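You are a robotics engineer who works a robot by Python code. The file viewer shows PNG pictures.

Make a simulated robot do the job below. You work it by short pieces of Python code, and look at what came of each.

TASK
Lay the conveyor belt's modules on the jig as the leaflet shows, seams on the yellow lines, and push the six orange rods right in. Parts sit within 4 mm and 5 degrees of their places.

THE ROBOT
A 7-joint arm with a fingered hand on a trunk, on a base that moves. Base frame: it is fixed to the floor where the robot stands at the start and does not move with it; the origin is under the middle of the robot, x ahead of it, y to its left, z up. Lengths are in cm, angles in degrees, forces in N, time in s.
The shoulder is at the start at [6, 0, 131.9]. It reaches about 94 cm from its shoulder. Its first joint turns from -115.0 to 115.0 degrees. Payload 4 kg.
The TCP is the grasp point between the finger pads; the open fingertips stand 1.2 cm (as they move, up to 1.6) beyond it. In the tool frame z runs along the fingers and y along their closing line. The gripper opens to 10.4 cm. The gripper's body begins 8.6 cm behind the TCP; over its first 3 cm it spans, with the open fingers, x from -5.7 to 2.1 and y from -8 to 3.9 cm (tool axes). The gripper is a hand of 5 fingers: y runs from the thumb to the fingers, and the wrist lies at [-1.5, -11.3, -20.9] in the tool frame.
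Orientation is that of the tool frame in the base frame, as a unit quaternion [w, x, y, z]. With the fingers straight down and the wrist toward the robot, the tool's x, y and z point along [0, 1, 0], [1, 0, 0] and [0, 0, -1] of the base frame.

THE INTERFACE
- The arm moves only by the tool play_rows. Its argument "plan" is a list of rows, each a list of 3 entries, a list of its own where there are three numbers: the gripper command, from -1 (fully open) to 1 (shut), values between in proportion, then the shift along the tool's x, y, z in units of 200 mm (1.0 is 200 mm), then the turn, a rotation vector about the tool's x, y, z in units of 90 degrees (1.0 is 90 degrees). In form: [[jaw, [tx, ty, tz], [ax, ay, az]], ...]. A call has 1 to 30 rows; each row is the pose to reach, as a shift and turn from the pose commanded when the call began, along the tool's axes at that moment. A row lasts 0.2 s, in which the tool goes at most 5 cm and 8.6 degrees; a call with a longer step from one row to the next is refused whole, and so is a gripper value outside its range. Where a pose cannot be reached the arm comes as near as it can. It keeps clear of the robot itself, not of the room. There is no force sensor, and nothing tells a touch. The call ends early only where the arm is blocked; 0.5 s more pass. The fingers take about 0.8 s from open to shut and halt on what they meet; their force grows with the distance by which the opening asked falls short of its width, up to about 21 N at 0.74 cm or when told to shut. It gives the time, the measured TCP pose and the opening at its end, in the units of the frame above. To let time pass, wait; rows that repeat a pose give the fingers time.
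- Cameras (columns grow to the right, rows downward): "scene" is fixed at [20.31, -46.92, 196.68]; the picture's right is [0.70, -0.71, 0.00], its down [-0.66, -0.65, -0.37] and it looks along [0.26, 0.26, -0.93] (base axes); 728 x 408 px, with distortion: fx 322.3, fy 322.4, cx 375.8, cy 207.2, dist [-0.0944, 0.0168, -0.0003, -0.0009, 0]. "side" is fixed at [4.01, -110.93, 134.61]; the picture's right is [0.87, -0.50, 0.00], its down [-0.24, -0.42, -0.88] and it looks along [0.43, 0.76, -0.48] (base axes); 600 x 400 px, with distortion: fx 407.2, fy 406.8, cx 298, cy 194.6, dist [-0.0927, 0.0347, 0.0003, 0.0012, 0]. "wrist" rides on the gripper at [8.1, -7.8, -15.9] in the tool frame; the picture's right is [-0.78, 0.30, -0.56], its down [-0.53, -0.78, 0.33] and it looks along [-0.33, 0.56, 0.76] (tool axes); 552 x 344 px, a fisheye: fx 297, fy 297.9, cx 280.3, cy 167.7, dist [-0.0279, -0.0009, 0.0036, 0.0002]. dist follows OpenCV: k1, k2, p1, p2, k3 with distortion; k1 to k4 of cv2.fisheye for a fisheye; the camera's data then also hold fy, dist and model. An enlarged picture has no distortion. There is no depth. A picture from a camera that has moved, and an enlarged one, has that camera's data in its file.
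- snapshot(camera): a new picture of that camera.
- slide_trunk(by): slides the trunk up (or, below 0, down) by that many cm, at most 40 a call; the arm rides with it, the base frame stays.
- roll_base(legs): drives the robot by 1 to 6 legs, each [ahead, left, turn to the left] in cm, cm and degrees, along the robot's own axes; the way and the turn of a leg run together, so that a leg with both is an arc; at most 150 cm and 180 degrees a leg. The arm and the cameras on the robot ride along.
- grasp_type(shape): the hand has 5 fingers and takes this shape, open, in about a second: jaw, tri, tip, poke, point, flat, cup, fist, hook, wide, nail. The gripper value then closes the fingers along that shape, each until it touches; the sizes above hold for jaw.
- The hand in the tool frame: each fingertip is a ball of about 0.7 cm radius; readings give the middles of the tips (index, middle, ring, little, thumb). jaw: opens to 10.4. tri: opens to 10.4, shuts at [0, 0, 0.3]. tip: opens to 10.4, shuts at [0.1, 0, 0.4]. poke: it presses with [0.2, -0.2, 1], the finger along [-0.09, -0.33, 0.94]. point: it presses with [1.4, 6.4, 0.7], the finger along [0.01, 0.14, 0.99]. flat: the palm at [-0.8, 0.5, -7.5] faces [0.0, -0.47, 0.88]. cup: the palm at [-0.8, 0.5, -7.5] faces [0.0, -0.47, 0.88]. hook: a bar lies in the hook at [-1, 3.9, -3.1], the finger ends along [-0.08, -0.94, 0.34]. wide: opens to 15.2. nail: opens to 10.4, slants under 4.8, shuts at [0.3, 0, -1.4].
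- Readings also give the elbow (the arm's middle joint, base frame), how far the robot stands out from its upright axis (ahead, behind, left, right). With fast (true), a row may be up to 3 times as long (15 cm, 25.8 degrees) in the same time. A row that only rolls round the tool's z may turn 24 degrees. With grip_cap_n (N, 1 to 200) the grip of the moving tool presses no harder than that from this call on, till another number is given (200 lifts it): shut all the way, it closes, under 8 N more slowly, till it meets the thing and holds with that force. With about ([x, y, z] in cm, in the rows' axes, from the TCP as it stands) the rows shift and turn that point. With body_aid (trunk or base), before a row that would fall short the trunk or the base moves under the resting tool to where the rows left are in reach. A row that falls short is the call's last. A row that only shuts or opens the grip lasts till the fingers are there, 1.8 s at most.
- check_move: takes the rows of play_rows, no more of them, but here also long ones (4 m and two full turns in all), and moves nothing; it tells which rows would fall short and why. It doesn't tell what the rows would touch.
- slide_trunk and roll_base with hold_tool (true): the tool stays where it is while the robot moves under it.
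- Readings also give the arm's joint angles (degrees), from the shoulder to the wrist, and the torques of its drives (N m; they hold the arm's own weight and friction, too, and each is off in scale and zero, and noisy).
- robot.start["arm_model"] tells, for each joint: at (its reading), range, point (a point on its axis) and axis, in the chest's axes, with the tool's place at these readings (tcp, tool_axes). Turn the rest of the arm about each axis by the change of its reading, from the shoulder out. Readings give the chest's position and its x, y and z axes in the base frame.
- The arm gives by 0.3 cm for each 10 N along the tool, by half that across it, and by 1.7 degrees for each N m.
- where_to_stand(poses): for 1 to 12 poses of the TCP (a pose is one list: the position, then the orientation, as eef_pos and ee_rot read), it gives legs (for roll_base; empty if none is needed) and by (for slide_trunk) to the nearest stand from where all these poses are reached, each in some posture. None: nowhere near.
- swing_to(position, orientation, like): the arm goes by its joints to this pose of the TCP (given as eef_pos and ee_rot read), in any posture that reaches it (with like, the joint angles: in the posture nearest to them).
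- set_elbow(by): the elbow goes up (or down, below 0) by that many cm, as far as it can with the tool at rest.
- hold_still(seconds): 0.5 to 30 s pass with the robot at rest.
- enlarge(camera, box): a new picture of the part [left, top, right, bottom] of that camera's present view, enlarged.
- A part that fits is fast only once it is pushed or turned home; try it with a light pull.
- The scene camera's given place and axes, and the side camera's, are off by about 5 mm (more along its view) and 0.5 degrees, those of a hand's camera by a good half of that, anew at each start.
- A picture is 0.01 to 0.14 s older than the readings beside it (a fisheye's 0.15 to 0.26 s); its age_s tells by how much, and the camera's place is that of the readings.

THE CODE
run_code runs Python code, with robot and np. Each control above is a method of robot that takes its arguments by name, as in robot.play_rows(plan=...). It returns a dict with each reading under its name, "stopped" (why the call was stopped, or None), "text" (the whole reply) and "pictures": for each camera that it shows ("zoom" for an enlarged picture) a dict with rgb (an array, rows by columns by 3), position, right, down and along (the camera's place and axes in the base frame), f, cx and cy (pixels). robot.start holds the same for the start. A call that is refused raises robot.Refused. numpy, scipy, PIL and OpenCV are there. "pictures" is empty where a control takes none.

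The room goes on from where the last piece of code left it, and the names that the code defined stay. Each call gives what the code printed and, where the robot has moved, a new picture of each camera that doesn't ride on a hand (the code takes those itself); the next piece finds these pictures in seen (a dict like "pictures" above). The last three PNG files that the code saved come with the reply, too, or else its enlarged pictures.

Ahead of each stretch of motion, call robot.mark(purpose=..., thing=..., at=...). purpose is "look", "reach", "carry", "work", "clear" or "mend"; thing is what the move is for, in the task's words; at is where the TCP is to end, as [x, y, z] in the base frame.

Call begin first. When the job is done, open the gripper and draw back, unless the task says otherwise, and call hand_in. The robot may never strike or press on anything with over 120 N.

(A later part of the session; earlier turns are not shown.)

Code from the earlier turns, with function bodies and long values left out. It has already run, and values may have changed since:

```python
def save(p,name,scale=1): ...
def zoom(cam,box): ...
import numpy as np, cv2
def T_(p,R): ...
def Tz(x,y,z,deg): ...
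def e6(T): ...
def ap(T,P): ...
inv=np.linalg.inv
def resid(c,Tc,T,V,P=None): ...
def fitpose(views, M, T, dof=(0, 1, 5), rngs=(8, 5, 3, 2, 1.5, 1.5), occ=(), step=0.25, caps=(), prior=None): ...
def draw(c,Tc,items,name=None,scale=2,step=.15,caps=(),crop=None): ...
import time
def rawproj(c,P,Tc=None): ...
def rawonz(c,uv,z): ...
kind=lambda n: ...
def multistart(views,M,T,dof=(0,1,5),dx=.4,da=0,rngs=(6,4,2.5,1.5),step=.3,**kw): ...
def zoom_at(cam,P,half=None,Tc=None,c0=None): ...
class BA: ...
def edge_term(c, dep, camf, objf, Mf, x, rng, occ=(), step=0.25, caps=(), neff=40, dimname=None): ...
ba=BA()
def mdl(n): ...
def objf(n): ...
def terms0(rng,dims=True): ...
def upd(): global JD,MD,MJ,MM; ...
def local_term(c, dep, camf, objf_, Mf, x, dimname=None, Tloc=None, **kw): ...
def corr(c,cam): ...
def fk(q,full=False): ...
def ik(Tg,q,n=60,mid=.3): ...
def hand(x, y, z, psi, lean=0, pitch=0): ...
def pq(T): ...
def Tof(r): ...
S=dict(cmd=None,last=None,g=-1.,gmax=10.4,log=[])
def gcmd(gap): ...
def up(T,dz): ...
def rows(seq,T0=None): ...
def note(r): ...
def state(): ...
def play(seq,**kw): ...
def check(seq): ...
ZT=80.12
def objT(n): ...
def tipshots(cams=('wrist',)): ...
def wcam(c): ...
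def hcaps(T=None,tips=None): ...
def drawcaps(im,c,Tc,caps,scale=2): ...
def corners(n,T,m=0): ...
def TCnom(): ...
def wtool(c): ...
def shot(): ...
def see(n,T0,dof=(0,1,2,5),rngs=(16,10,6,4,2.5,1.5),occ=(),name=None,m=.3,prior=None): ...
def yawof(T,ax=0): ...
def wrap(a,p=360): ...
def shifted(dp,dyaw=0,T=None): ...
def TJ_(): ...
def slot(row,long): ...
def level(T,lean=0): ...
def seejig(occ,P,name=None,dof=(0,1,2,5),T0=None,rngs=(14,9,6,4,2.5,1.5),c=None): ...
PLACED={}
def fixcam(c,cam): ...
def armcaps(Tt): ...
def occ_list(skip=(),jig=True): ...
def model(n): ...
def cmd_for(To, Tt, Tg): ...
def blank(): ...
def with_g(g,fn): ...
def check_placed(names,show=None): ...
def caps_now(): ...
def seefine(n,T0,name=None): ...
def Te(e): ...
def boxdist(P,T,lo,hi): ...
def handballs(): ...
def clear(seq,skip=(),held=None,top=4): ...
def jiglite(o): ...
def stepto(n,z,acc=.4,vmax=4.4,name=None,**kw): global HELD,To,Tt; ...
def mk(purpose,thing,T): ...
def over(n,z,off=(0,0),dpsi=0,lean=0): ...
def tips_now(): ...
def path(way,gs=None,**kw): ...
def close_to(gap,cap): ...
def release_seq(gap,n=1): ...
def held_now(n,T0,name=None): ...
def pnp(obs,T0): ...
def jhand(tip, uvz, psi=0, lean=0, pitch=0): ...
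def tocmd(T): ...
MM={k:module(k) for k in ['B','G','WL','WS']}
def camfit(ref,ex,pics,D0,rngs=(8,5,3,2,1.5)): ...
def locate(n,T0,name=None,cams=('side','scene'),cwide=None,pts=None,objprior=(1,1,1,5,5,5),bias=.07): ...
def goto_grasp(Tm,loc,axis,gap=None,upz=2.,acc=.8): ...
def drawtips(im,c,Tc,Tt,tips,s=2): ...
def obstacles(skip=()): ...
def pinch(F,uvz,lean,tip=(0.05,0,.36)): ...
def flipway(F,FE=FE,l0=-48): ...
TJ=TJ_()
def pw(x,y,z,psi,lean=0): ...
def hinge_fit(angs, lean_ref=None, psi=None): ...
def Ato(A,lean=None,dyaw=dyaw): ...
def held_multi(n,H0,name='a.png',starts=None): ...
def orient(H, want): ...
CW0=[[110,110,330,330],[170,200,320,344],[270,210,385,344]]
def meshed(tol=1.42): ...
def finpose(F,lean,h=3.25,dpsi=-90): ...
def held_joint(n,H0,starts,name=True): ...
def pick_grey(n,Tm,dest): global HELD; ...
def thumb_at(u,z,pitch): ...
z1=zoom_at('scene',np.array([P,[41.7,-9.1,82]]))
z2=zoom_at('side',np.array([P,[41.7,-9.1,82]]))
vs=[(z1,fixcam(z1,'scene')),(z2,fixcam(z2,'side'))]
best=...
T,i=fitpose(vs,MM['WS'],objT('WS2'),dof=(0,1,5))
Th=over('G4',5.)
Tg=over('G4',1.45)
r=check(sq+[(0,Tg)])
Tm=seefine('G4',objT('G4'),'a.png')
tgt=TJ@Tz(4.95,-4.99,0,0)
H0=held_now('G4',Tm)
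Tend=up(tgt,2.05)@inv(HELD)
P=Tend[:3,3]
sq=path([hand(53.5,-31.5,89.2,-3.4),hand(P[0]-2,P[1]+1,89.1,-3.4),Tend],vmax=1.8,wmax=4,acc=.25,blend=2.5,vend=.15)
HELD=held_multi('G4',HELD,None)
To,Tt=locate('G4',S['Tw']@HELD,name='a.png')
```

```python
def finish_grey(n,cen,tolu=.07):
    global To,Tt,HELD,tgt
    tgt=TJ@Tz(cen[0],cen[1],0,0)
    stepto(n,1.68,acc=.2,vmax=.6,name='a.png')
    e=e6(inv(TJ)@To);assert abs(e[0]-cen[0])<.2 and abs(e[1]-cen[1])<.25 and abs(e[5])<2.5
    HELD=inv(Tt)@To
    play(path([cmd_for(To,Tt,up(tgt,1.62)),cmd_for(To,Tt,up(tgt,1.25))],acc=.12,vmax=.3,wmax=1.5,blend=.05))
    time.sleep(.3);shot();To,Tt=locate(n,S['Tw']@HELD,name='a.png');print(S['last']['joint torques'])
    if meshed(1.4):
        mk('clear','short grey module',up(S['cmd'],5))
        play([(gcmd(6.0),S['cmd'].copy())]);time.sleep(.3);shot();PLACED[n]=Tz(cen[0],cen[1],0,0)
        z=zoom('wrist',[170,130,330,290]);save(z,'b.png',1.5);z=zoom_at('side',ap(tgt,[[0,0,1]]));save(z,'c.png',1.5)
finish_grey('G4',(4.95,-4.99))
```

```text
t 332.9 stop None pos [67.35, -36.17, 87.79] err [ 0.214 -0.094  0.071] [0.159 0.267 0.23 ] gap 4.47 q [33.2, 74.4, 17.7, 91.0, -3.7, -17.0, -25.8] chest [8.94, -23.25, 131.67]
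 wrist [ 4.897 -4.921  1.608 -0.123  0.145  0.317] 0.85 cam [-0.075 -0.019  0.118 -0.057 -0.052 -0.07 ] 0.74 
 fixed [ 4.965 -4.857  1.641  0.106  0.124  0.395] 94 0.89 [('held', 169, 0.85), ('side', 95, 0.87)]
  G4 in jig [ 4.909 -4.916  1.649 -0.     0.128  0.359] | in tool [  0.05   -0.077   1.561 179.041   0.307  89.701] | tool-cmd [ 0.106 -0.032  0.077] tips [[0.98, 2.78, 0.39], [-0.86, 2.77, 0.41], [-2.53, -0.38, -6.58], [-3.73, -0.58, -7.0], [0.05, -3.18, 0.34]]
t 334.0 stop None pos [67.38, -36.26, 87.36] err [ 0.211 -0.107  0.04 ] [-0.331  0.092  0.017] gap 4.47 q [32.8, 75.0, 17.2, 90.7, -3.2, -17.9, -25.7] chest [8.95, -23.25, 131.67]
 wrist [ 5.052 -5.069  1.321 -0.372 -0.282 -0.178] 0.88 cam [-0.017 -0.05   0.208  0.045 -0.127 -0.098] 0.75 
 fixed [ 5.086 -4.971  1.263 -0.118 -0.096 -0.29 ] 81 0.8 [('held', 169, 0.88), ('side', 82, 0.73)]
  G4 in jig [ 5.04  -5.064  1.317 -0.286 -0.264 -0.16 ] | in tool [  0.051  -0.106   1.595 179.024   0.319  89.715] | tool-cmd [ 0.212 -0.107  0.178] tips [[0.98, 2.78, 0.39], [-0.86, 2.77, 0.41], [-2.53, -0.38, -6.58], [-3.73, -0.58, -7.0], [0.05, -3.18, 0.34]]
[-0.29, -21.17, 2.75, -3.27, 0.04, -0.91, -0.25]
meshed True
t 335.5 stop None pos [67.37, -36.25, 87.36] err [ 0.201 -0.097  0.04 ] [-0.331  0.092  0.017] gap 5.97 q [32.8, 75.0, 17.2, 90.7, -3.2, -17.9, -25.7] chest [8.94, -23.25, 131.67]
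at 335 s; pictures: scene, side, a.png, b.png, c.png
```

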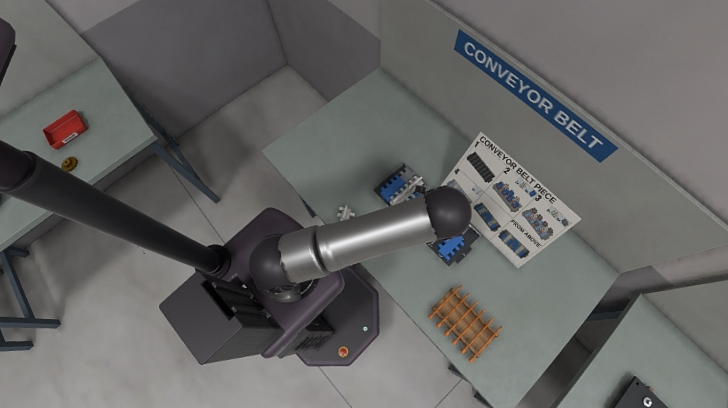

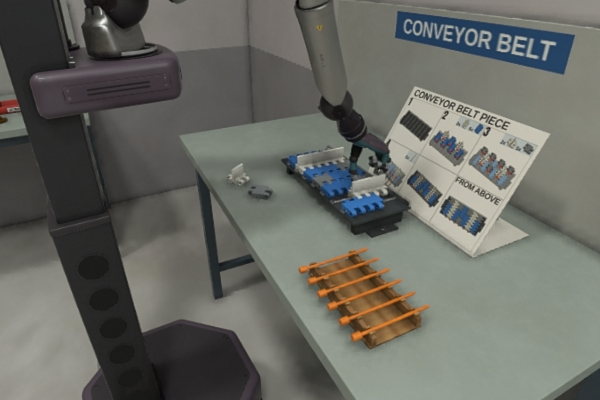

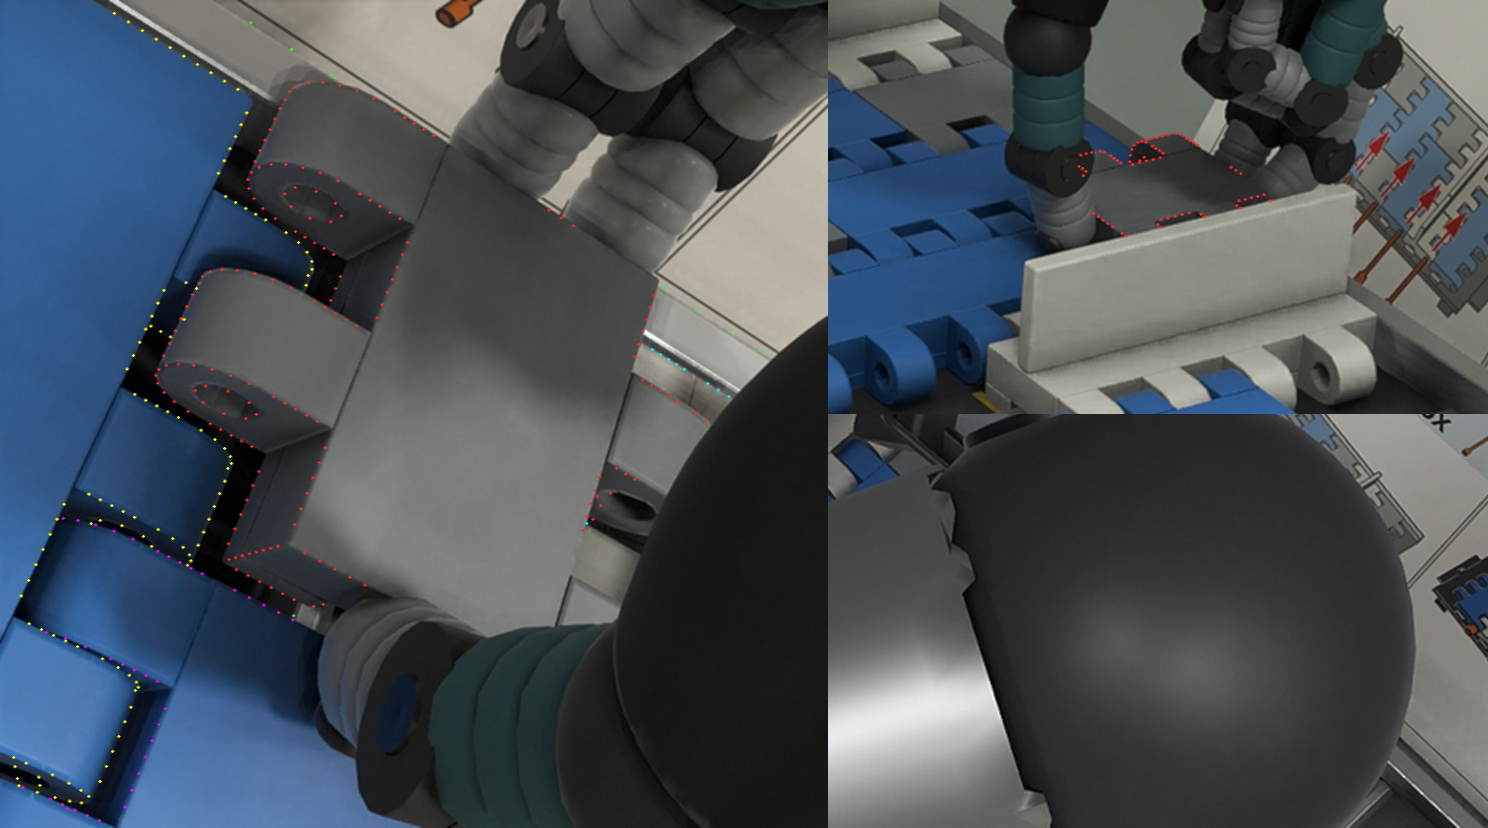

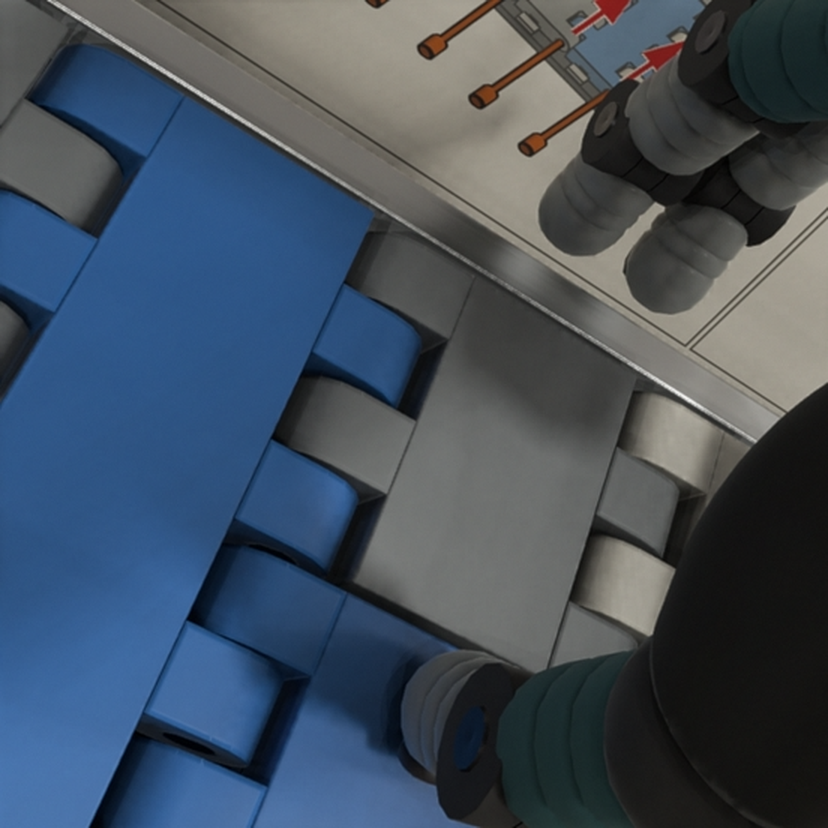

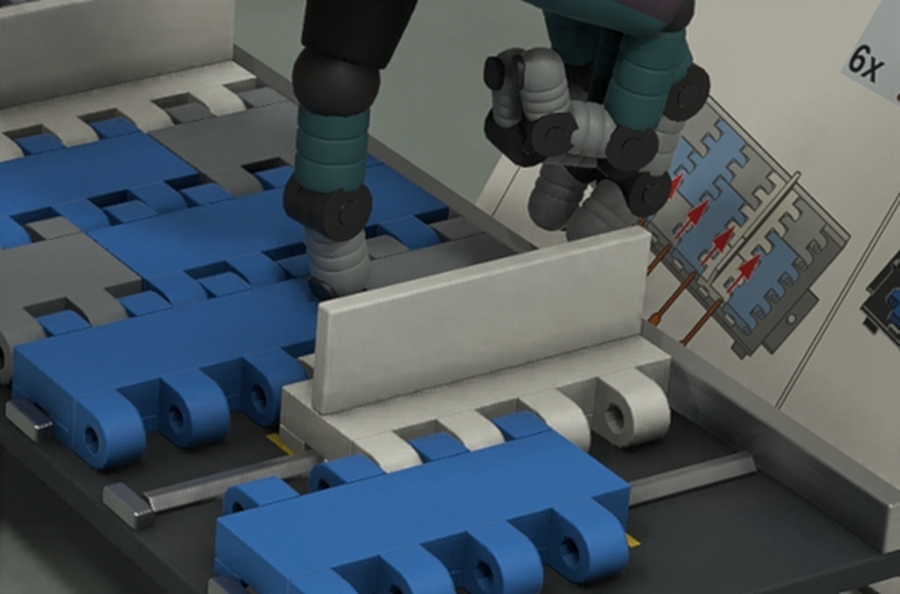

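```python
Th=over('G5',5.);Tg=over('G5',1.5);print(yawof(Th,1))
mk('reach','short grey module',Tg)
sq=path([shifted([-1,.3,2.8]),hand(56,-31,91.3,12),hand(46,-22,89.5,40),up(Th,1.2),Th],gs=[gcmd(6.5)]*5,blend=2.5)
clear(sq,top=7);r=check(sq+[(0,Tg)]);assert 'every row is in reach' in r['text']
play(sq);time.sleep(.3);shot();Tm=seefine('G5',objT('G5'),'a.png');print(S['last']['fingertips'])
o=check_placed(['G4','B3','B5','WL1','B2'])
```

```text
46.48650328511911
clearance [('fence', (0.9, 0)), ('B5', (0.9, 0)), ('G4', (1.0, 0)), ('WL1', (1.2, 0)), ('B3', (1.2, 0)), ('deck', (2.3, 0)), ('WL1fin', (2.3, 0))] of 11
12 rows: every row is in reach
fingertips at the last pose, as now bent (base frame): [[45.9, -16.8, 81.3], [47.2, -18.0, 81.3], [45.4, -22.3, 87.5], [46.2, -23.2, 88.0], [41.3, -22.7, 81.4]]
t 338.2 stop None pos [43.9, -20.11, 85.11] err [ 0.007 -0.074 -0.01 ] [-0.021  0.255 -0.026] gap 6.52 q [37.8, 80.7, 17.1, 121.0, -38.5, -32.7, -47.4] chest [8.92, -23.15, 131.78]
G5 [ 43.9   -19.945  79.764   0.008   0.059  46.607] {'n': 209, 'inl': 0.82, 'rms': 0.32, 'sc': 128.62101841988041}
[[0.95, 3.88, 0.33], [-0.87, 3.96, 0.37], [-2.55, -0.65, -5.47], [-3.6, -0.79, -6.21], [0.09, -4.05, 0.29]]
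G4 [ 4.928 -5.002  0.009  0.327 -0.03   0.449] {'n': 71, 'inl': 0.94, 'rms': 0.15, 'sc': 64.56464803961354}
B3 [ 2.436 -0.013  0.007  0.252  0.099  0.669] {'n': 337, 'inl': 0.9, 'rms': 0.27, 'sc': 264.2722319661623}
B5 [-2.564 -4.947 -0.03   0.112 -0.021  0.101] {'n': 296, 'inl': 0.87, 'rms': 0.31, 'sc': 209.25174138262736}
WL1 [  2.449 -10.034   0.015   0.034   0.005   0.356] {'n': 341, 'inl': 0.74, 'rms': 0.33, 'sc': 214.43679441317983}
B2 [ -2.538 -14.973  -0.026  -0.005  -0.049  -0.055] {'n': 423, 'inl': 0.85, 'rms': 0.34, 'sc': 294.9367980538347}
at 338 s; pictures: scene, side, a.png
```

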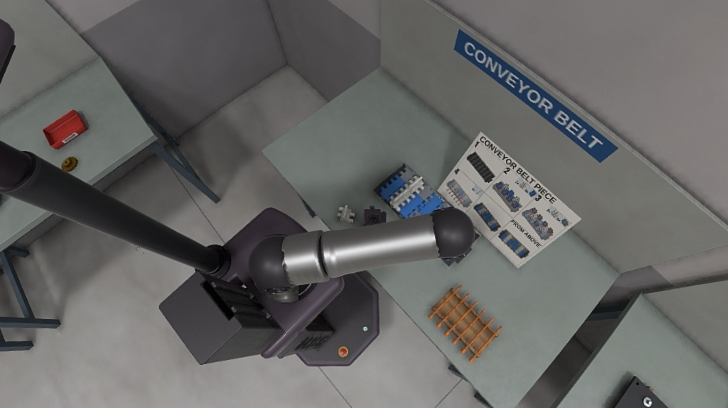

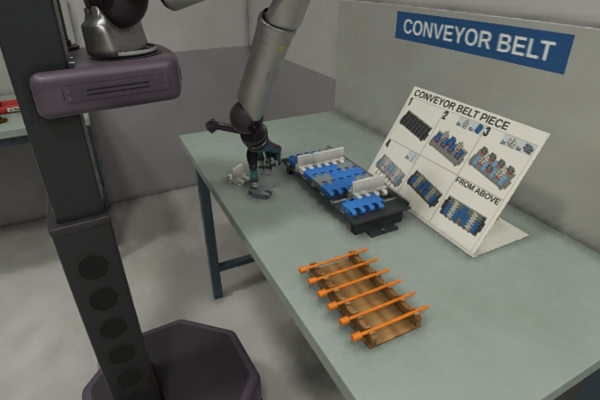

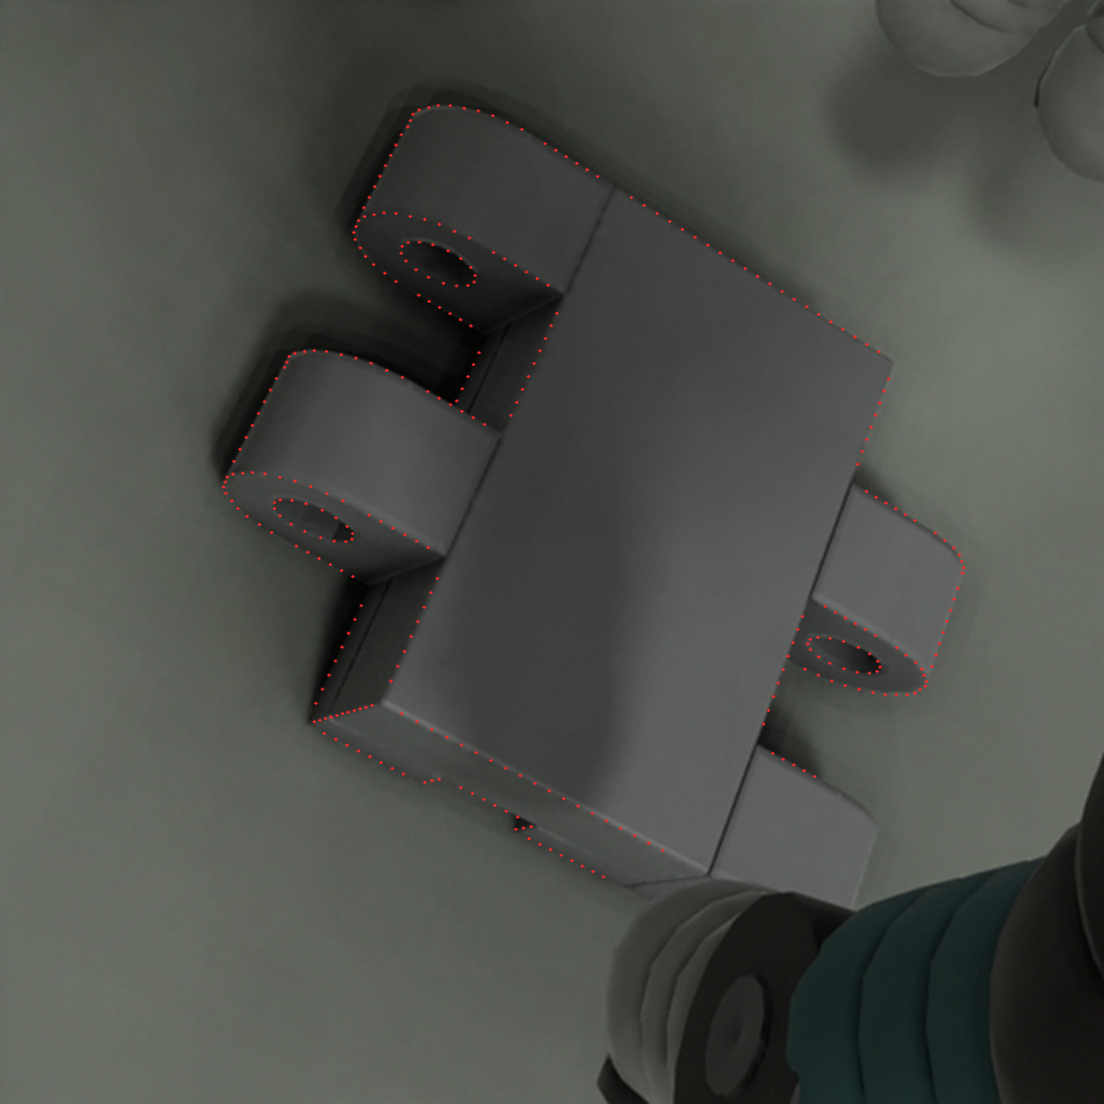

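```python
tgt=TJ@Tz(4.98,-15.0,0,0)
goto_grasp(Tm,[0,0,1.5],1);close_to(0,6);H0=held_now('G5',Tm)
mk('carry','short grey module',up(tgt,2.8))
sq=path([hand(44.2,-21.5,83.6,44),hand(46,-34,86,20),hand(48.5,-42.5,88.4,0)],vmax=1.8,wmax=4,acc=.25,blend=2.5);clear(sq,skip=['G5'],held=('G5',H0),top=5)
play(sq);assert S['last']['finger_gap']>4
time.sleep(.3);shot();HELD=orient(held_multi('G5',H0),-3);print(S['last']['fingertips'])
e=e6(HELD);assert e[2]<1.68 and abs(abs(e[3])-180)<4 and abs(e[4])<4
Tend=up(tgt,2.05)@inv(HELD);Tend[:3,3]+=[-.17,.1,0];P=Tend[:3,3]
sq=path([hand(54,-45.6,89.2,-3.4),hand(P[0]-2,P[1]-.1,89.1,-3.4),Tend],vmax=1.8,wmax=4,acc=.25,blend=2.5,vend=.15);clear(sq,skip=['G5'],held=('G5',HELD),top=7)
play(sq);assert S['last']['finger_gap']>4
time.sleep(.3);shot();HELD=held_multi('G5',HELD,None);To,Tt=locate('G5',S['Tw']@HELD,name='a.png')
```

```text
step [-0.071  0.188 -3.811] -0.006514115886730565
t 339.6 stop None pos [43.91, -19.77, 81.38] err [0.088 0.078 0.071] [-0.021  0.255 -0.019] gap 6.52 q [36.8, 87.1, 15.8, 115.5, -39.6, -33.8, -47.7] chest [8.93, -23.15, 131.78]
t 341.1 stop None pos [43.89, -19.76, 81.38] err [0.068 0.088 0.071] [-0.021  0.255 -0.019] gap 4.4 q [36.8, 87.1, 15.8, 115.6, -39.5, -33.9, -47.7] chest [8.92, -23.15, 131.78]
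[[0.92, 2.88, 0.39], [-0.81, 2.92, 0.33], [-2.49, -0.78, -5.9], [-3.58, -0.74, -6.44], [0.04, -3.1, 0.26]]
{'n': 139, 'inl': 0.87, 'rms': 0.32, 'sc': 90.63081925630604} in tool [ -0.073  -0.133   1.336 179.924  -0.149  90.285]
clearance [('table', (0.0, 0)), ('B2', (2.7, 19)), ('deck', (3.3, 18)), ('B5', (3.3, 16)), ('WS2', (3.6, 0))] of 21
t 345.7 stop None pos [48.56, -42.63, 88.36] err [ 0.06 -0.13 -0.04] [ 0.081  0.243 -0.   ] gap 4.37 q [60.4, 71.4, 16.7, 114.4, -31.2, -29.6, -27.3] chest [8.89, -23.17, 131.88]
{'n': 140, 'inl': 0.82, 'rms': 0.37, 'sc': 85.13419051740686} in tool [  -0.055   -0.098    1.322 -179.212    0.226   89.753]
[[0.92, 2.79, 0.37], [-0.81, 2.8, 0.35], [-2.51, -0.58, -6.49], [-3.7, -0.49, -6.96], [-0.08, -3.2, 0.28]]
clearance [('WL1', (0.5, 20)), ('B2', (0.5, 20)), ('fence', (0.8, 20)), ('WL1fin', (1.6, 18)), ('deck', (2.0, 20)), ('B5', (2.9, 4)), ('G4', (3.7, 20))] of 21
t 350.2 stop None pos [66.56, -46.02, 88.05] err [-0.012 -0.09   0.092] [ 0.131 -0.089  0.129] gap 4.37 q [44.8, 76.3, 20.0, 84.3, -21.9, -9.8, -19.3] chest [9.0, -23.25, 131.7]
{'n': 142, 'inl': 0.83, 'rms': 0.25, 'sc': 99.8100309371975} in tool [  -0.049   -0.111    1.319 -179.746   -0.238   89.925]
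 wrist [  4.951 -15.044   2.115  -0.387   0.389  -0.015] 0.85 cam [-0.066 -0.033  0.078 -0.05  -0.012 -0.002] 0.78 
 fixed [  5.037 -14.917   2.128  -0.38    0.177  -0.176] 182 0.82 [('held', 166, 0.84), ('side', 187, 0.83)]
  G5 in jig [  4.946 -15.025   2.161  -0.421   0.394  -0.034] | in tool [  -0.062   -0.085    1.34  -179.752   -0.235   89.947] | tool-cmd [ 0.12  -0.118  0.129] tips [[0.92, 2.79, 0.37], [-0.81, 2.8, 0.35], [-2.51, -0.58, -6.49], [-3.7, -0.49, -6.96], [-0.08, -3.2, 0.28]]
at 350 s; pictures: scene, side, a.png
```

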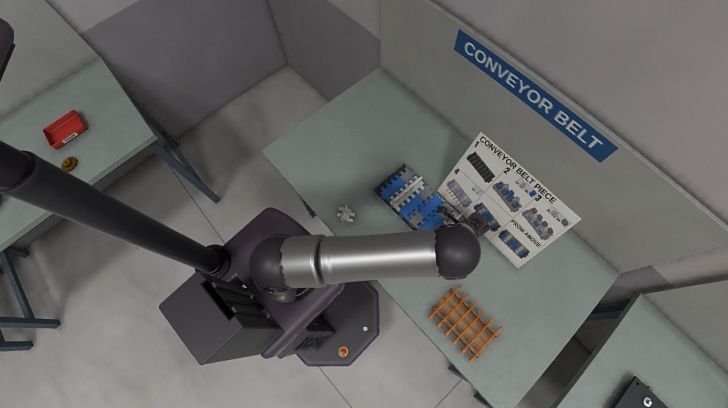

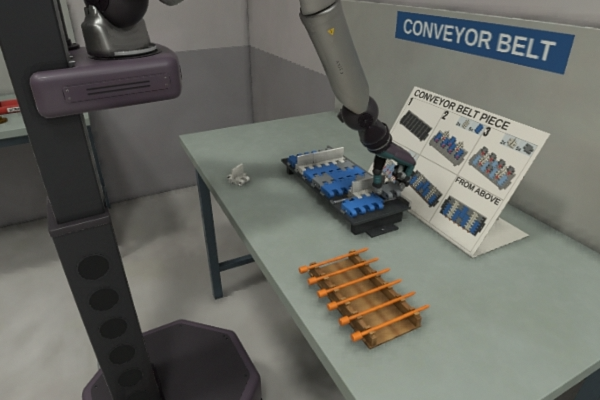

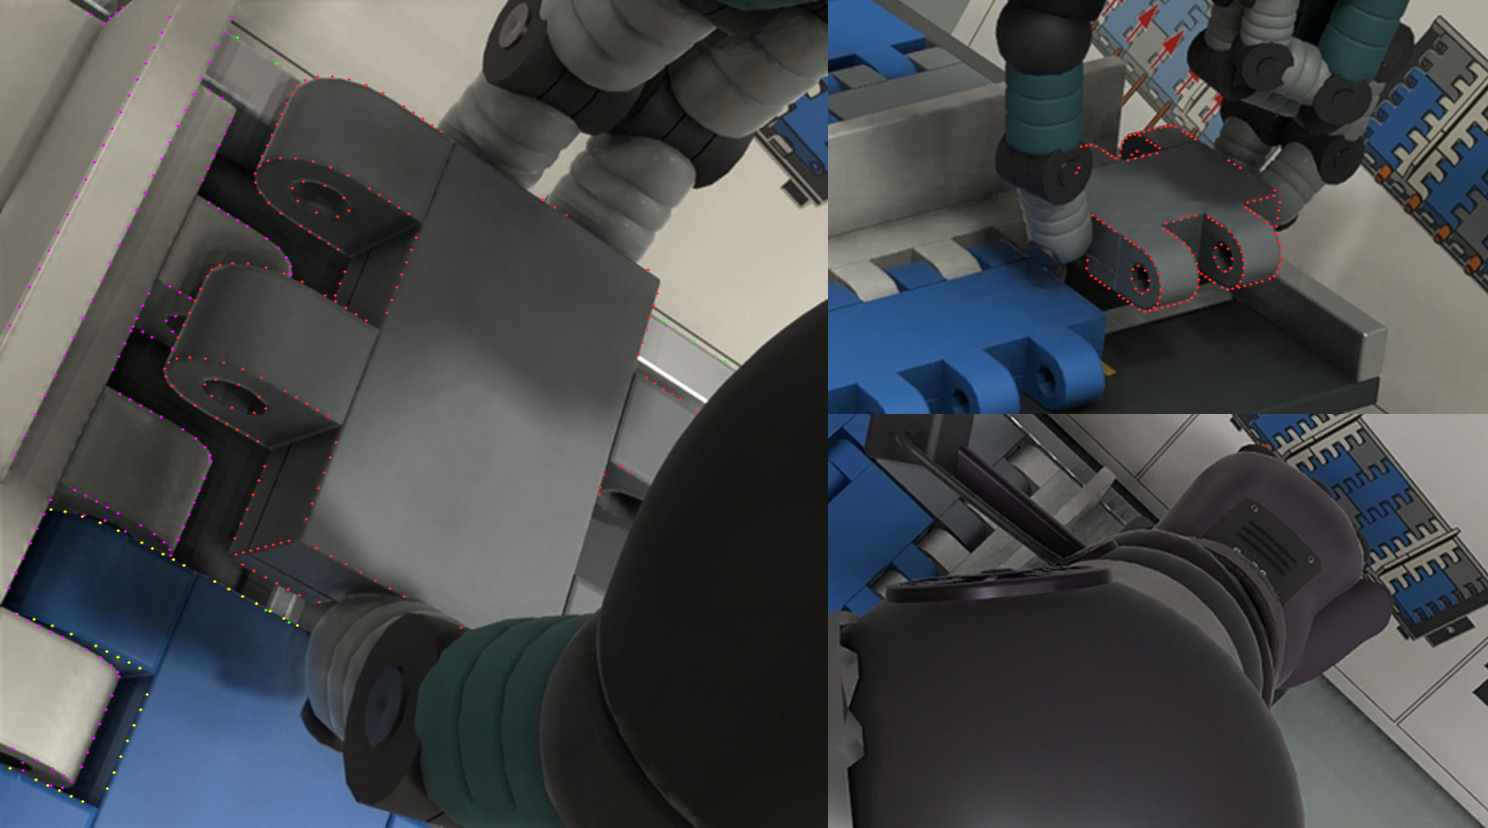

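```python
n='G5';tgt=TJ@Tz(4.97,-15.0,0,0)
stepto(n,1.66,acc=.2,vmax=.6,name='a.png')
e=e6(inv(TJ)@To);assert abs(e[0]-4.97)<.2 and abs(e[1]+15)<.25 and abs(e[5])<2.5
HELD=inv(Tt)@To
play(path([cmd_for(To,Tt,up(tgt,1.62)),cmd_for(To,Tt,up(tgt,1.33))],acc=.12,vmax=.3,wmax=1.5,blend=.05))
time.sleep(.3);shot();To,Tt=locate(n,S['Tw']@HELD,name='a.png');print(S['last']['joint torques'])
if meshed(1.46) and abs(e6(inv(TJ)@To)[0]-4.98)<.11:
    mk('clear','short grey module',up(S['cmd'],5))
    play([(gcmd(6.0),S['cmd'].copy())]);time.sleep(.3);shot();PLACED[n]=Tz(4.97,-15,0,0)
    z=zoom('wrist',[170,130,330,290]);save(z,'b.png',1.5);z=zoom_at('side',ap(tgt,[[0,0,1]]));save(z,'c.png',1.5);o=check_placed(['G5'])
```

```text
t 351.2 stop None pos [66.64, -45.95, 87.49] err [ 0.052 -0.033  0.032] [0.138 0.237 0.097] gap 4.37 q [45.5, 77.4, 20.6, 83.7, -22.5, -10.0, -19.5] chest [8.99, -23.27, 131.7]
 wrist [  5.048 -14.92    1.646  -0.28    0.569  -0.016] 0.84 cam [ 0.116  0.058  0.236 -0.317  0.295  0.113] 0.77 
 fixed [  5.015 -14.915   1.546   0.003   0.064  -0.251] 189 0.84 [('held', 161, 0.83), ('side', 187, 0.75)]
  G5 in jig [  5.019 -14.919   1.589  -0.088   0.478   0.015] | in tool [  -0.074   -0.112    1.438 -179.485   -0.146   89.899] | tool-cmd [ 0.216 -0.02   0.155] tips [[0.92, 2.79, 0.37], [-0.81, 2.8, 0.35], [-2.51, -0.58, -6.49], [-3.7, -0.49, -6.96], [-0.08, -3.2, 0.28]]
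t 352.1 stop None pos [66.63, -46.01, 87.35] err [ 0.106 -0.015  0.15 ] [ 0.053 -0.09   0.2  ] gap 4.37 q [46.2, 77.9, 21.1, 83.8, -23.2, -10.8, -19.7] chest [8.98, -23.26, 131.71]
 wrist [  5.006 -15.008   1.514   0.143  -0.227   0.035] 0.8 cam [ 0.021 -0.018  0.198  0.012  0.428 -0.173] 0.76 
 fixed [  5.043 -14.959   1.445   0.138  -0.839  -0.112] 190 0.83 [('held', 161, 0.81), ('side', 190, 0.78)]
  G5 in jig [  4.993 -15.006   1.493   0.218  -0.294   0.041] | in tool [  -0.073   -0.104    1.385 -179.562   -0.097   89.889] | tool-cmd [ 0.223 -0.036  0.267] tips [[0.92, 2.79, 0.37], [-0.81, 2.8, 0.35], [-2.51, -0.58, -6.49], [-3.7, -0.49, -6.96], [-0.08, -3.2, 0.28]]
[0.22, -21.15, 3.28, -3.81, 0.09, -0.72, -0.29]
meshed False
at 352 s; pictures: scene, side, a.png
```

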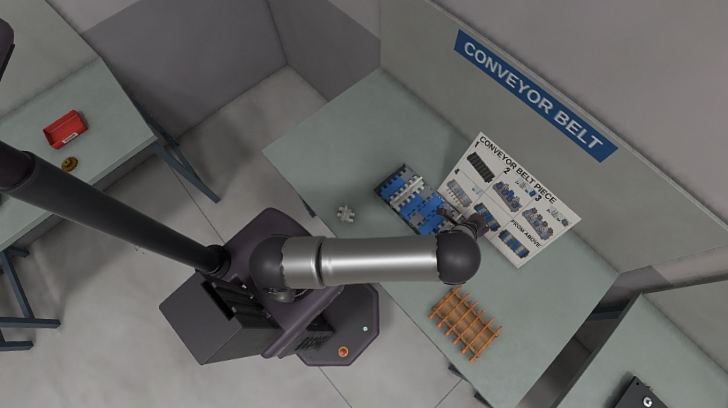

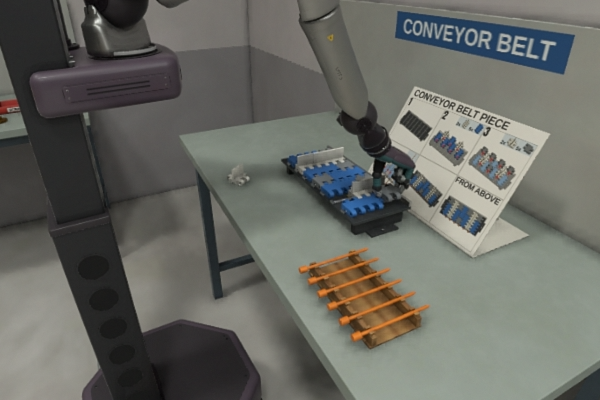

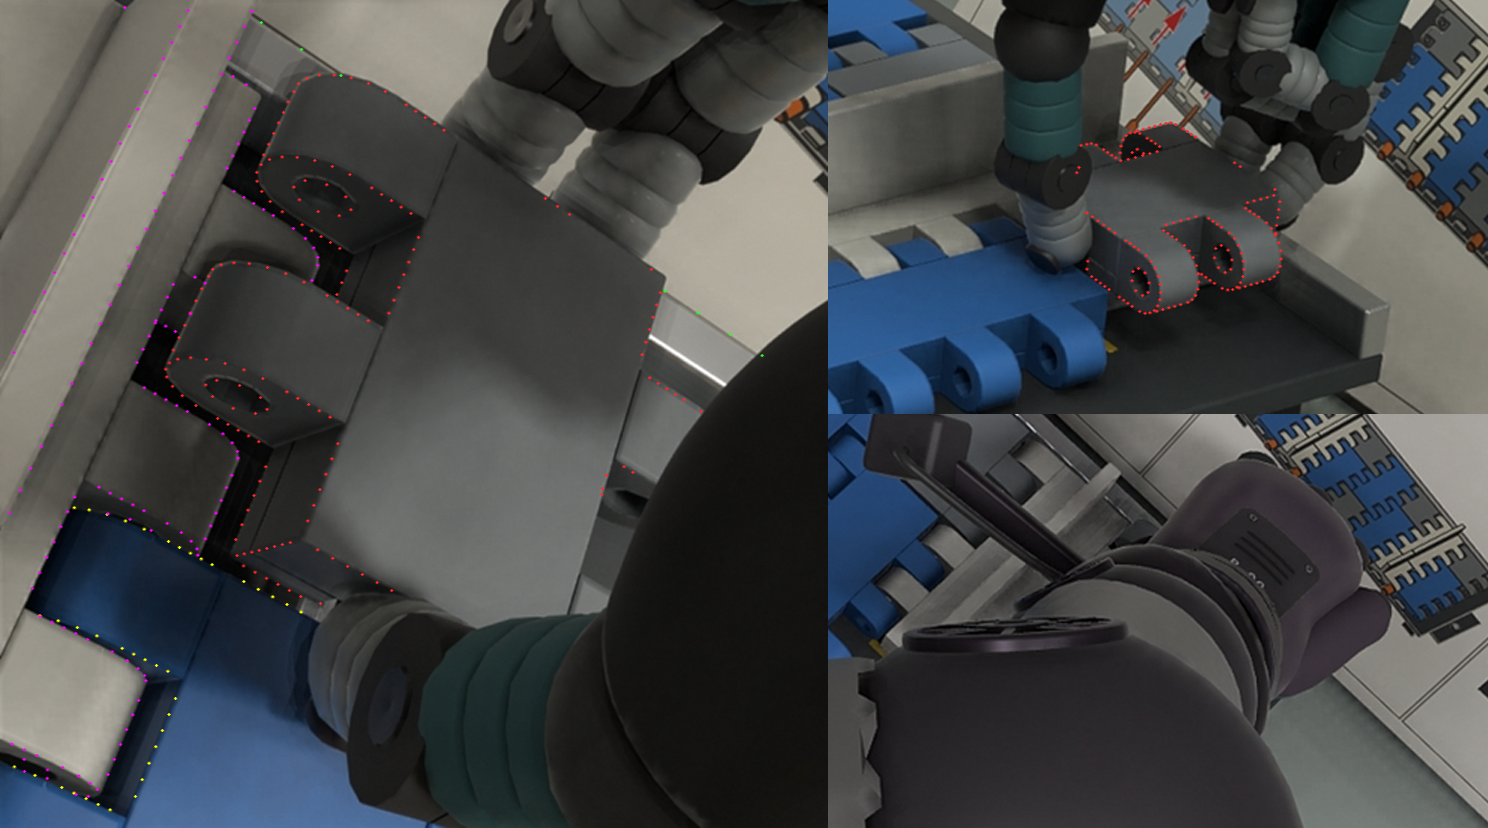

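```python
play(path([shifted([-.02,0,-.12])],acc=.12));print(S['last']['joint torques'])
mk('clear','short grey module',up(S['cmd'],5))
play([(gcmd(6.0),S['cmd'].copy())]);time.sleep(.3);shot();PLACED['G5']=Tz(4.97,-15,0,0)
z=zoom('wrist',[170,130,330,290]);save(z,'b.png',1.5);z=zoom_at('side',ap(tgt,[[0,0,1]]));save(z,'c.png',1.5);o=check_placed(['G5','B2'])
```

```text
t 352.8 stop None pos [66.66, -46.01, 87.33] err [ 0.156 -0.015  0.25 ] [-0.02   0.155  0.115] gap 4.38 q [46.0, 77.9, 21.0, 83.5, -23.0, -10.4, -19.6] chest [8.95, -23.24, 131.71]
[-0.83, -20.54, 2.47, -3.21, 0.26, -0.51, -0.26]
t 354.3 stop None pos [66.65, -46.04, 87.07] err [ 0.146 -0.045 -0.01 ] [-0.02   0.155  0.115] gap 6.16 q [46.0, 78.1, 21.0, 83.4, -23.1, -10.4, -19.6] chest [8.98, -23.24, 131.7]
G5 [  4.952 -14.94    0.015   0.749  -2.152   1.34 ] {'n': 178, 'inl': 0.27, 'rms': 0.32, 'sc': 24.765649079470172}
B2 [ -2.544 -14.979  -0.021   0.015  -0.068  -0.055] {'n': 408, 'inl': 0.84, 'rms': 0.35, 'sc': 279.80916433810364}
at 354 s; pictures: scene, side, b.png, c.png
```

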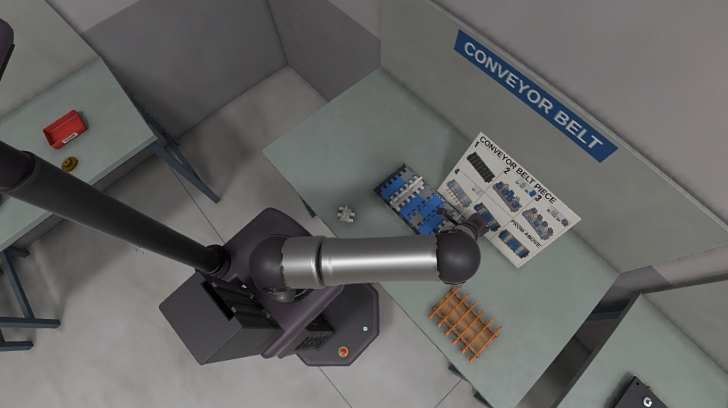

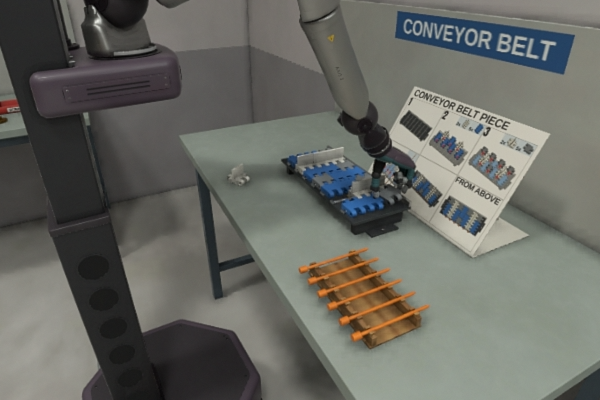

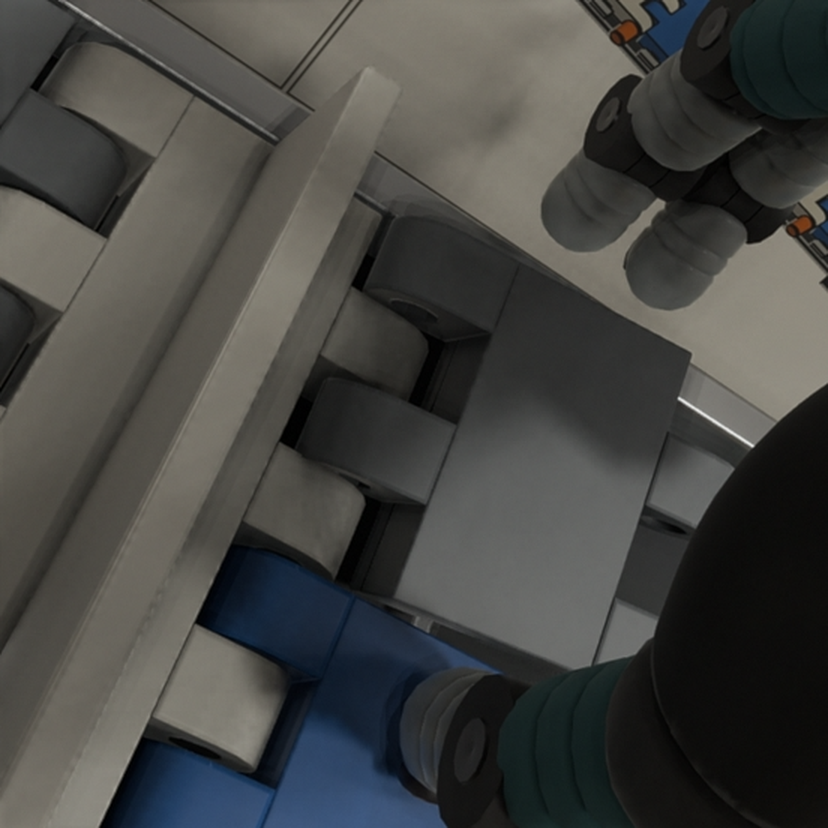

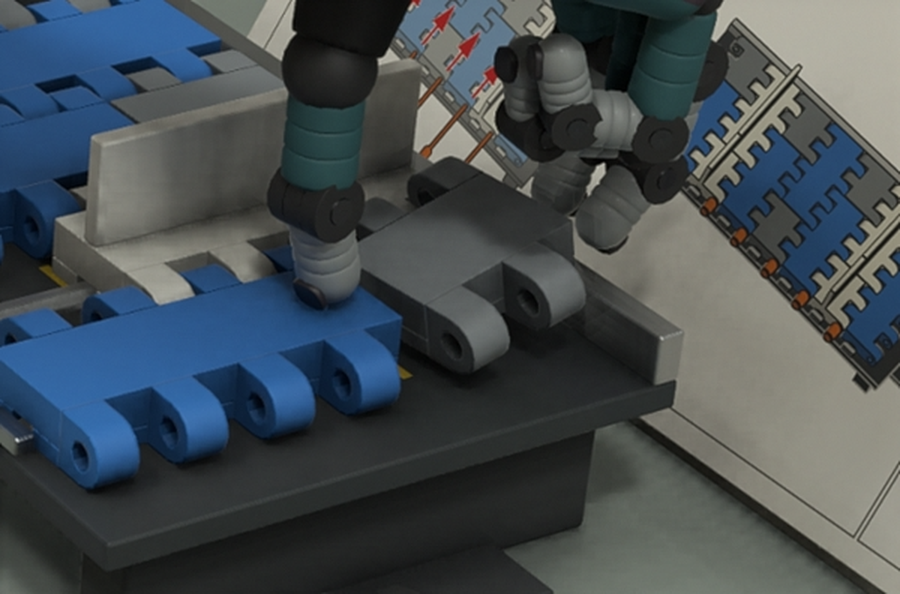

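```python
w=S['w'];T0=TJ@Tz(5.1,-15,.7,0);c=zoom_at('wrist',corners('G5',T0,.7),Tc=wcam(w),c0=w);z=zoom_at('side',ap(tgt,[[0,0,1]]))
pics=[zoom('wrist',b) for b in CW0];D,dv,inl=camfit(['WL1','B2','B5','G4'],[(MM['G'],T0)],pics,T_([0.05,0,.2],np.eye(3)));print(dv,inl)
best=None;oc=occ_list(['G5']);cp=[(ap(D,p),ap(D,q),r) for p,q,r in caps_now()]
for pit in(-8,-12,-16):
  for ro in(0,5,10):
    T,i=fitpose([(c,D@wcam(c)),(z,fixcam(z,'side'))],MM['G'],TJ@Te([5.35,-15.1,1.34-abs(pit)*.042,ro,pit,0]),dof=range(6),rngs=(16,10,6,4,2.5,1.5),caps=cp,occ=oc)
    if best is None or i['sc']>best[1]['sc']:best=(T,i)
Tg5=best[0];print(e6(inv(TJ)@Tg5),best[1])
draw(c,D@wcam(c),[(MM['G'],Tg5)]+[(model(k),TJ@PLACED[k]) for k in('WL1','B2')],'a.png',2,caps=cp);draw(z,fixcam(z,'side'),[(MM['G'],Tg5)],'b.png',2,caps=cp)
Tt=D@S['Tw'];tp=np.array(S['last']['fingertips']);print('tips',ap(inv(TJ)@Tt,tp[[0,1,4]]))
print('corners',ap(inv(TJ)@Tg5,[[u,v,w_] for u in(-2.445,2.445) for v in(-1.59,1.59) for w_ in(0,1.58)]))
```

```text
[ 0.075 -0.021  0.004  0.076  0.013  0.041] 0.78
[  5.283 -15.102   0.917  -0.894 -11.339   5.47 ] {'n': 316, 'inl': 0.85, 'rms': 0.33, 'sc': 218.04877941914145}
tips [[  8.862 -14.105   2.43 ]
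 [  9.099 -15.905   2.398]
 [  1.089 -15.02    2.534]]
corners [[  3.043 -16.914   0.461]
 [  2.732 -16.919   2.01 ]
 [  2.75  -13.747   0.412]
 [  2.438 -13.753   1.961]
 [  7.816 -16.457   1.422]
 [  7.504 -16.462   2.971]
 [  7.522 -13.29    1.374]
 [  7.211 -13.296   2.923]]
at 354 s; pictures: a.png, b.png
```

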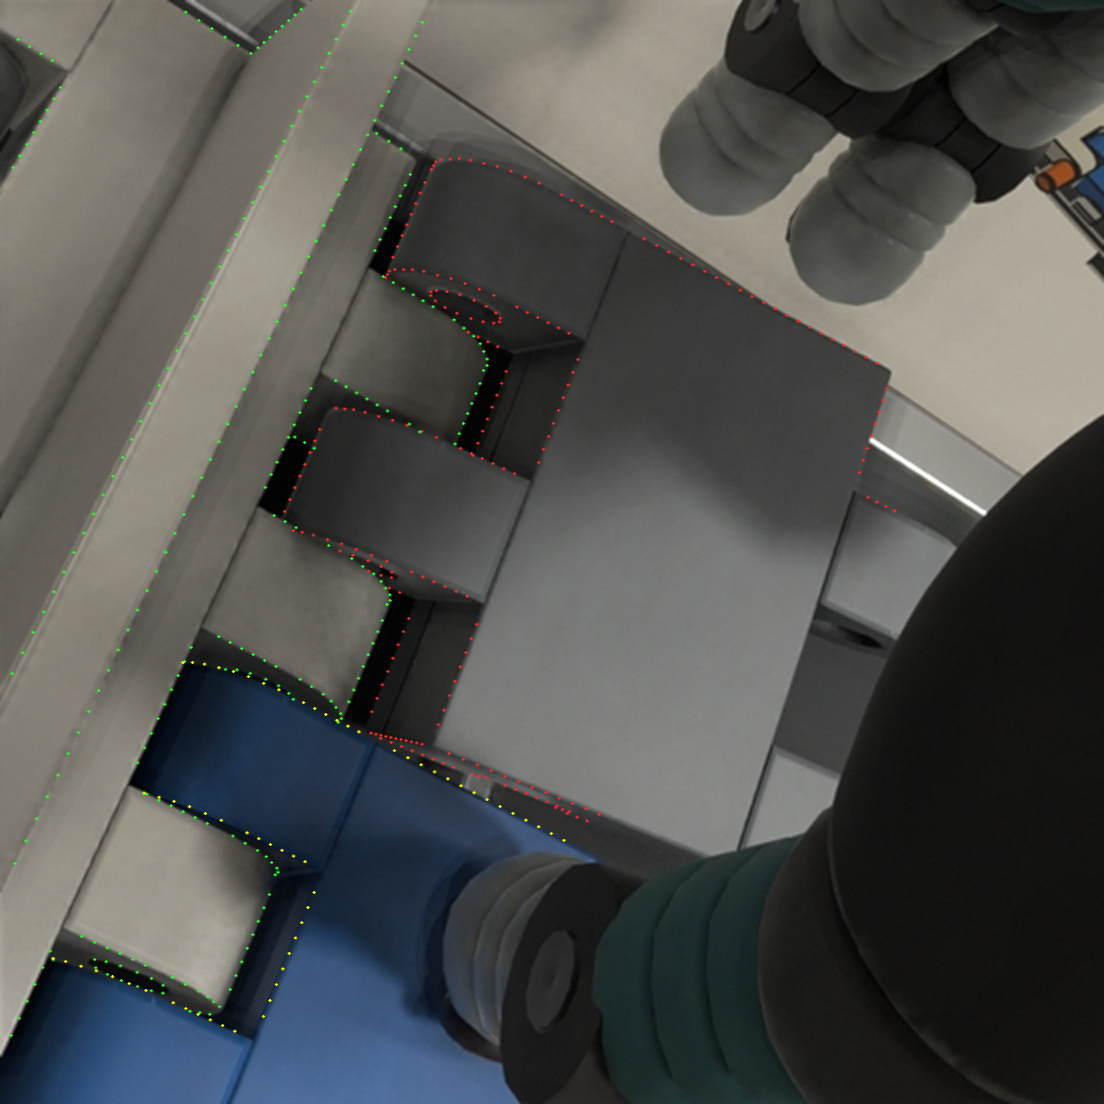

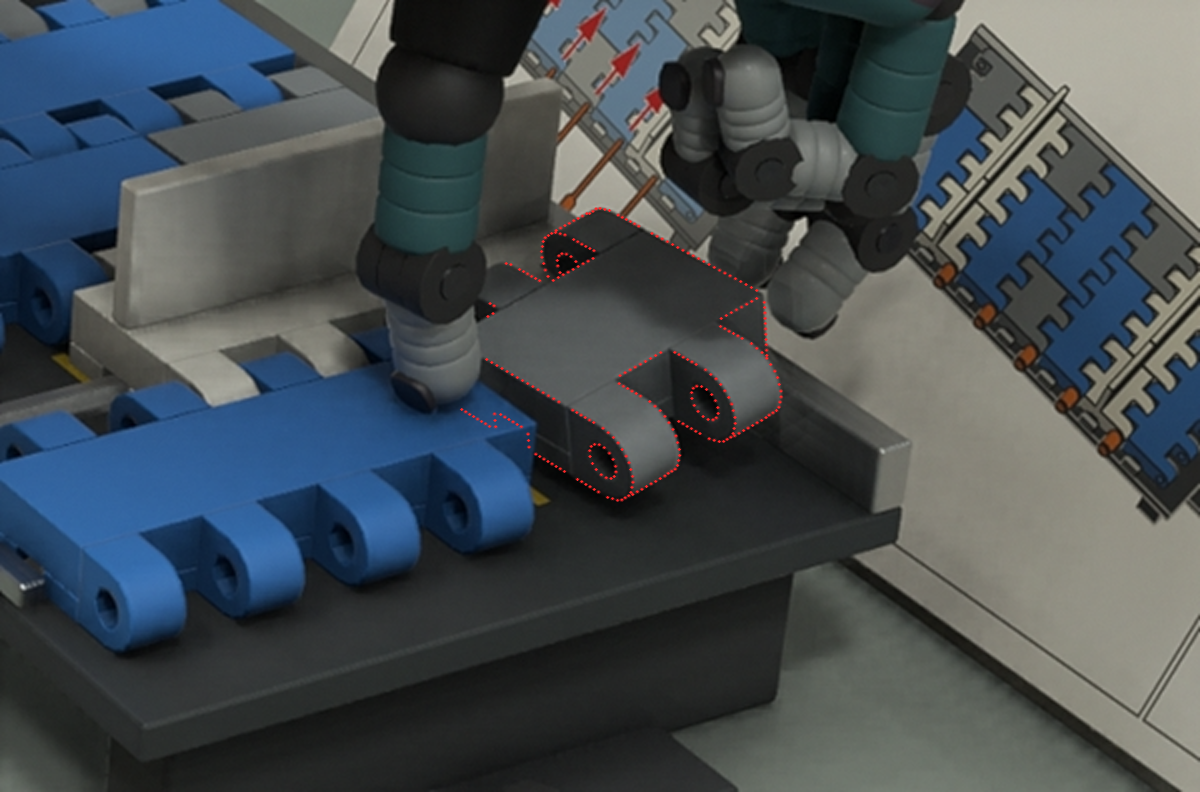

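```python
def mid_at(u,v,z,psi,pitch): return jhand(tp[1],[u,v,z],psi,0,pitch)
T1=mid_at(8.55,-15.95,2.42,-9,1.5);T2=mid_at(7.93,-15.95,2.42,-9,1.5)
print(ap(inv(TJ)@T2,tp[[0,1,4]]))
mk('work','short grey module',tocmd(T2))
play(path([tocmd(T1),tocmd(T2)],acc=.15,vmax=.4,wmax=3,blend=.1,vend=.06));print(S['last']['joint torques'])
def refit5(starts):
    global Tt,tp,Tg5,D
    time.sleep(.3);w=shot();T0=TJ@Tz(5.1,-15,.7,0);c=zoom_at('wrist',corners('G5',T0,.7),Tc=wcam(w),c0=w);z=zoom_at('side',ap(tgt,[[0,0,1]]))
    pics=[zoom('wrist',b) for b in CW0];D,dv,inl=camfit(['WL1','B2','B5','G4'],[(MM['G'],T0)],pics,T_([0.05,0,.1],np.eye(3)));print(dv,inl)
    best=None;oc=occ_list(['G5']);cp=[(ap(D,p),ap(D,q),r) for p,q,r in caps_now()]
    for s_ in starts:
        T,i=fitpose([(c,D@wcam(c)),(z,fixcam(z,'side'))],MM['G'],TJ@Te(s_),dof=range(6),rngs=(16,10,6,4,2.5,1.5),caps=cp,occ=oc)
        if best is None or i['sc']>best[1]['sc']:best=(T,i)
    Tg5=best[0];print(e6(inv(TJ)@Tg5),best[1])
    draw(c,D@wcam(c),[(MM['G'],Tg5)]+[(model(k),TJ@PLACED[k]) for k in('WL1','B2')],'a.png',1.5,caps=cp);draw(z,fixcam(z,'side'),[(MM['G'],Tg5)],'b.png',1.5,caps=cp)
    Tt=D@S['Tw'];tp=np.array(S['last']['fingertips']);print('tips',ap(inv(TJ)@Tt,tp[[0,1,4]]))
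refit5([[4.97,-15,0,0,0,0],[5.1,-15.1,.85,0,-11,2],[5,-15.1,.4,0,0,2],[5.1,-15,.6,0,-14,0],[5,-15.1,.3,5,0,2]])
```

```text
[[  7.976 -14.135   2.466]
 [  7.93  -15.95    2.42 ]
 [  0.163 -13.839   2.84 ]]
t 356.7 stop None pos [65.61, -45.34, 87.19] err [ 0.04   0.053 -0.048] [-0.152  0.045  0.156] gap 6.12 q [37.5, 74.7, 12.1, 87.0, -10.0, -14.5, -14.8] chest [9.0, -23.23, 131.7]
[0.17, -22.41, 2.25, -3.4, 0.09, -0.94, -0.28]
[ 0.014  0.002  0.033  0.001 -0.149  0.088] 0.7
[  4.904 -14.995   0.005   0.084  -0.001   0.397] {'n': 245, 'inl': 0.77, 'rms': 0.34, 'sc': 149.57178743459252}
tips [[  7.91  -14.059   2.317]
 [  7.696 -15.817   2.402]
 [  0.41  -13.696   2.593]]
at 357 s; pictures: scene, side, a.png, b.png
```

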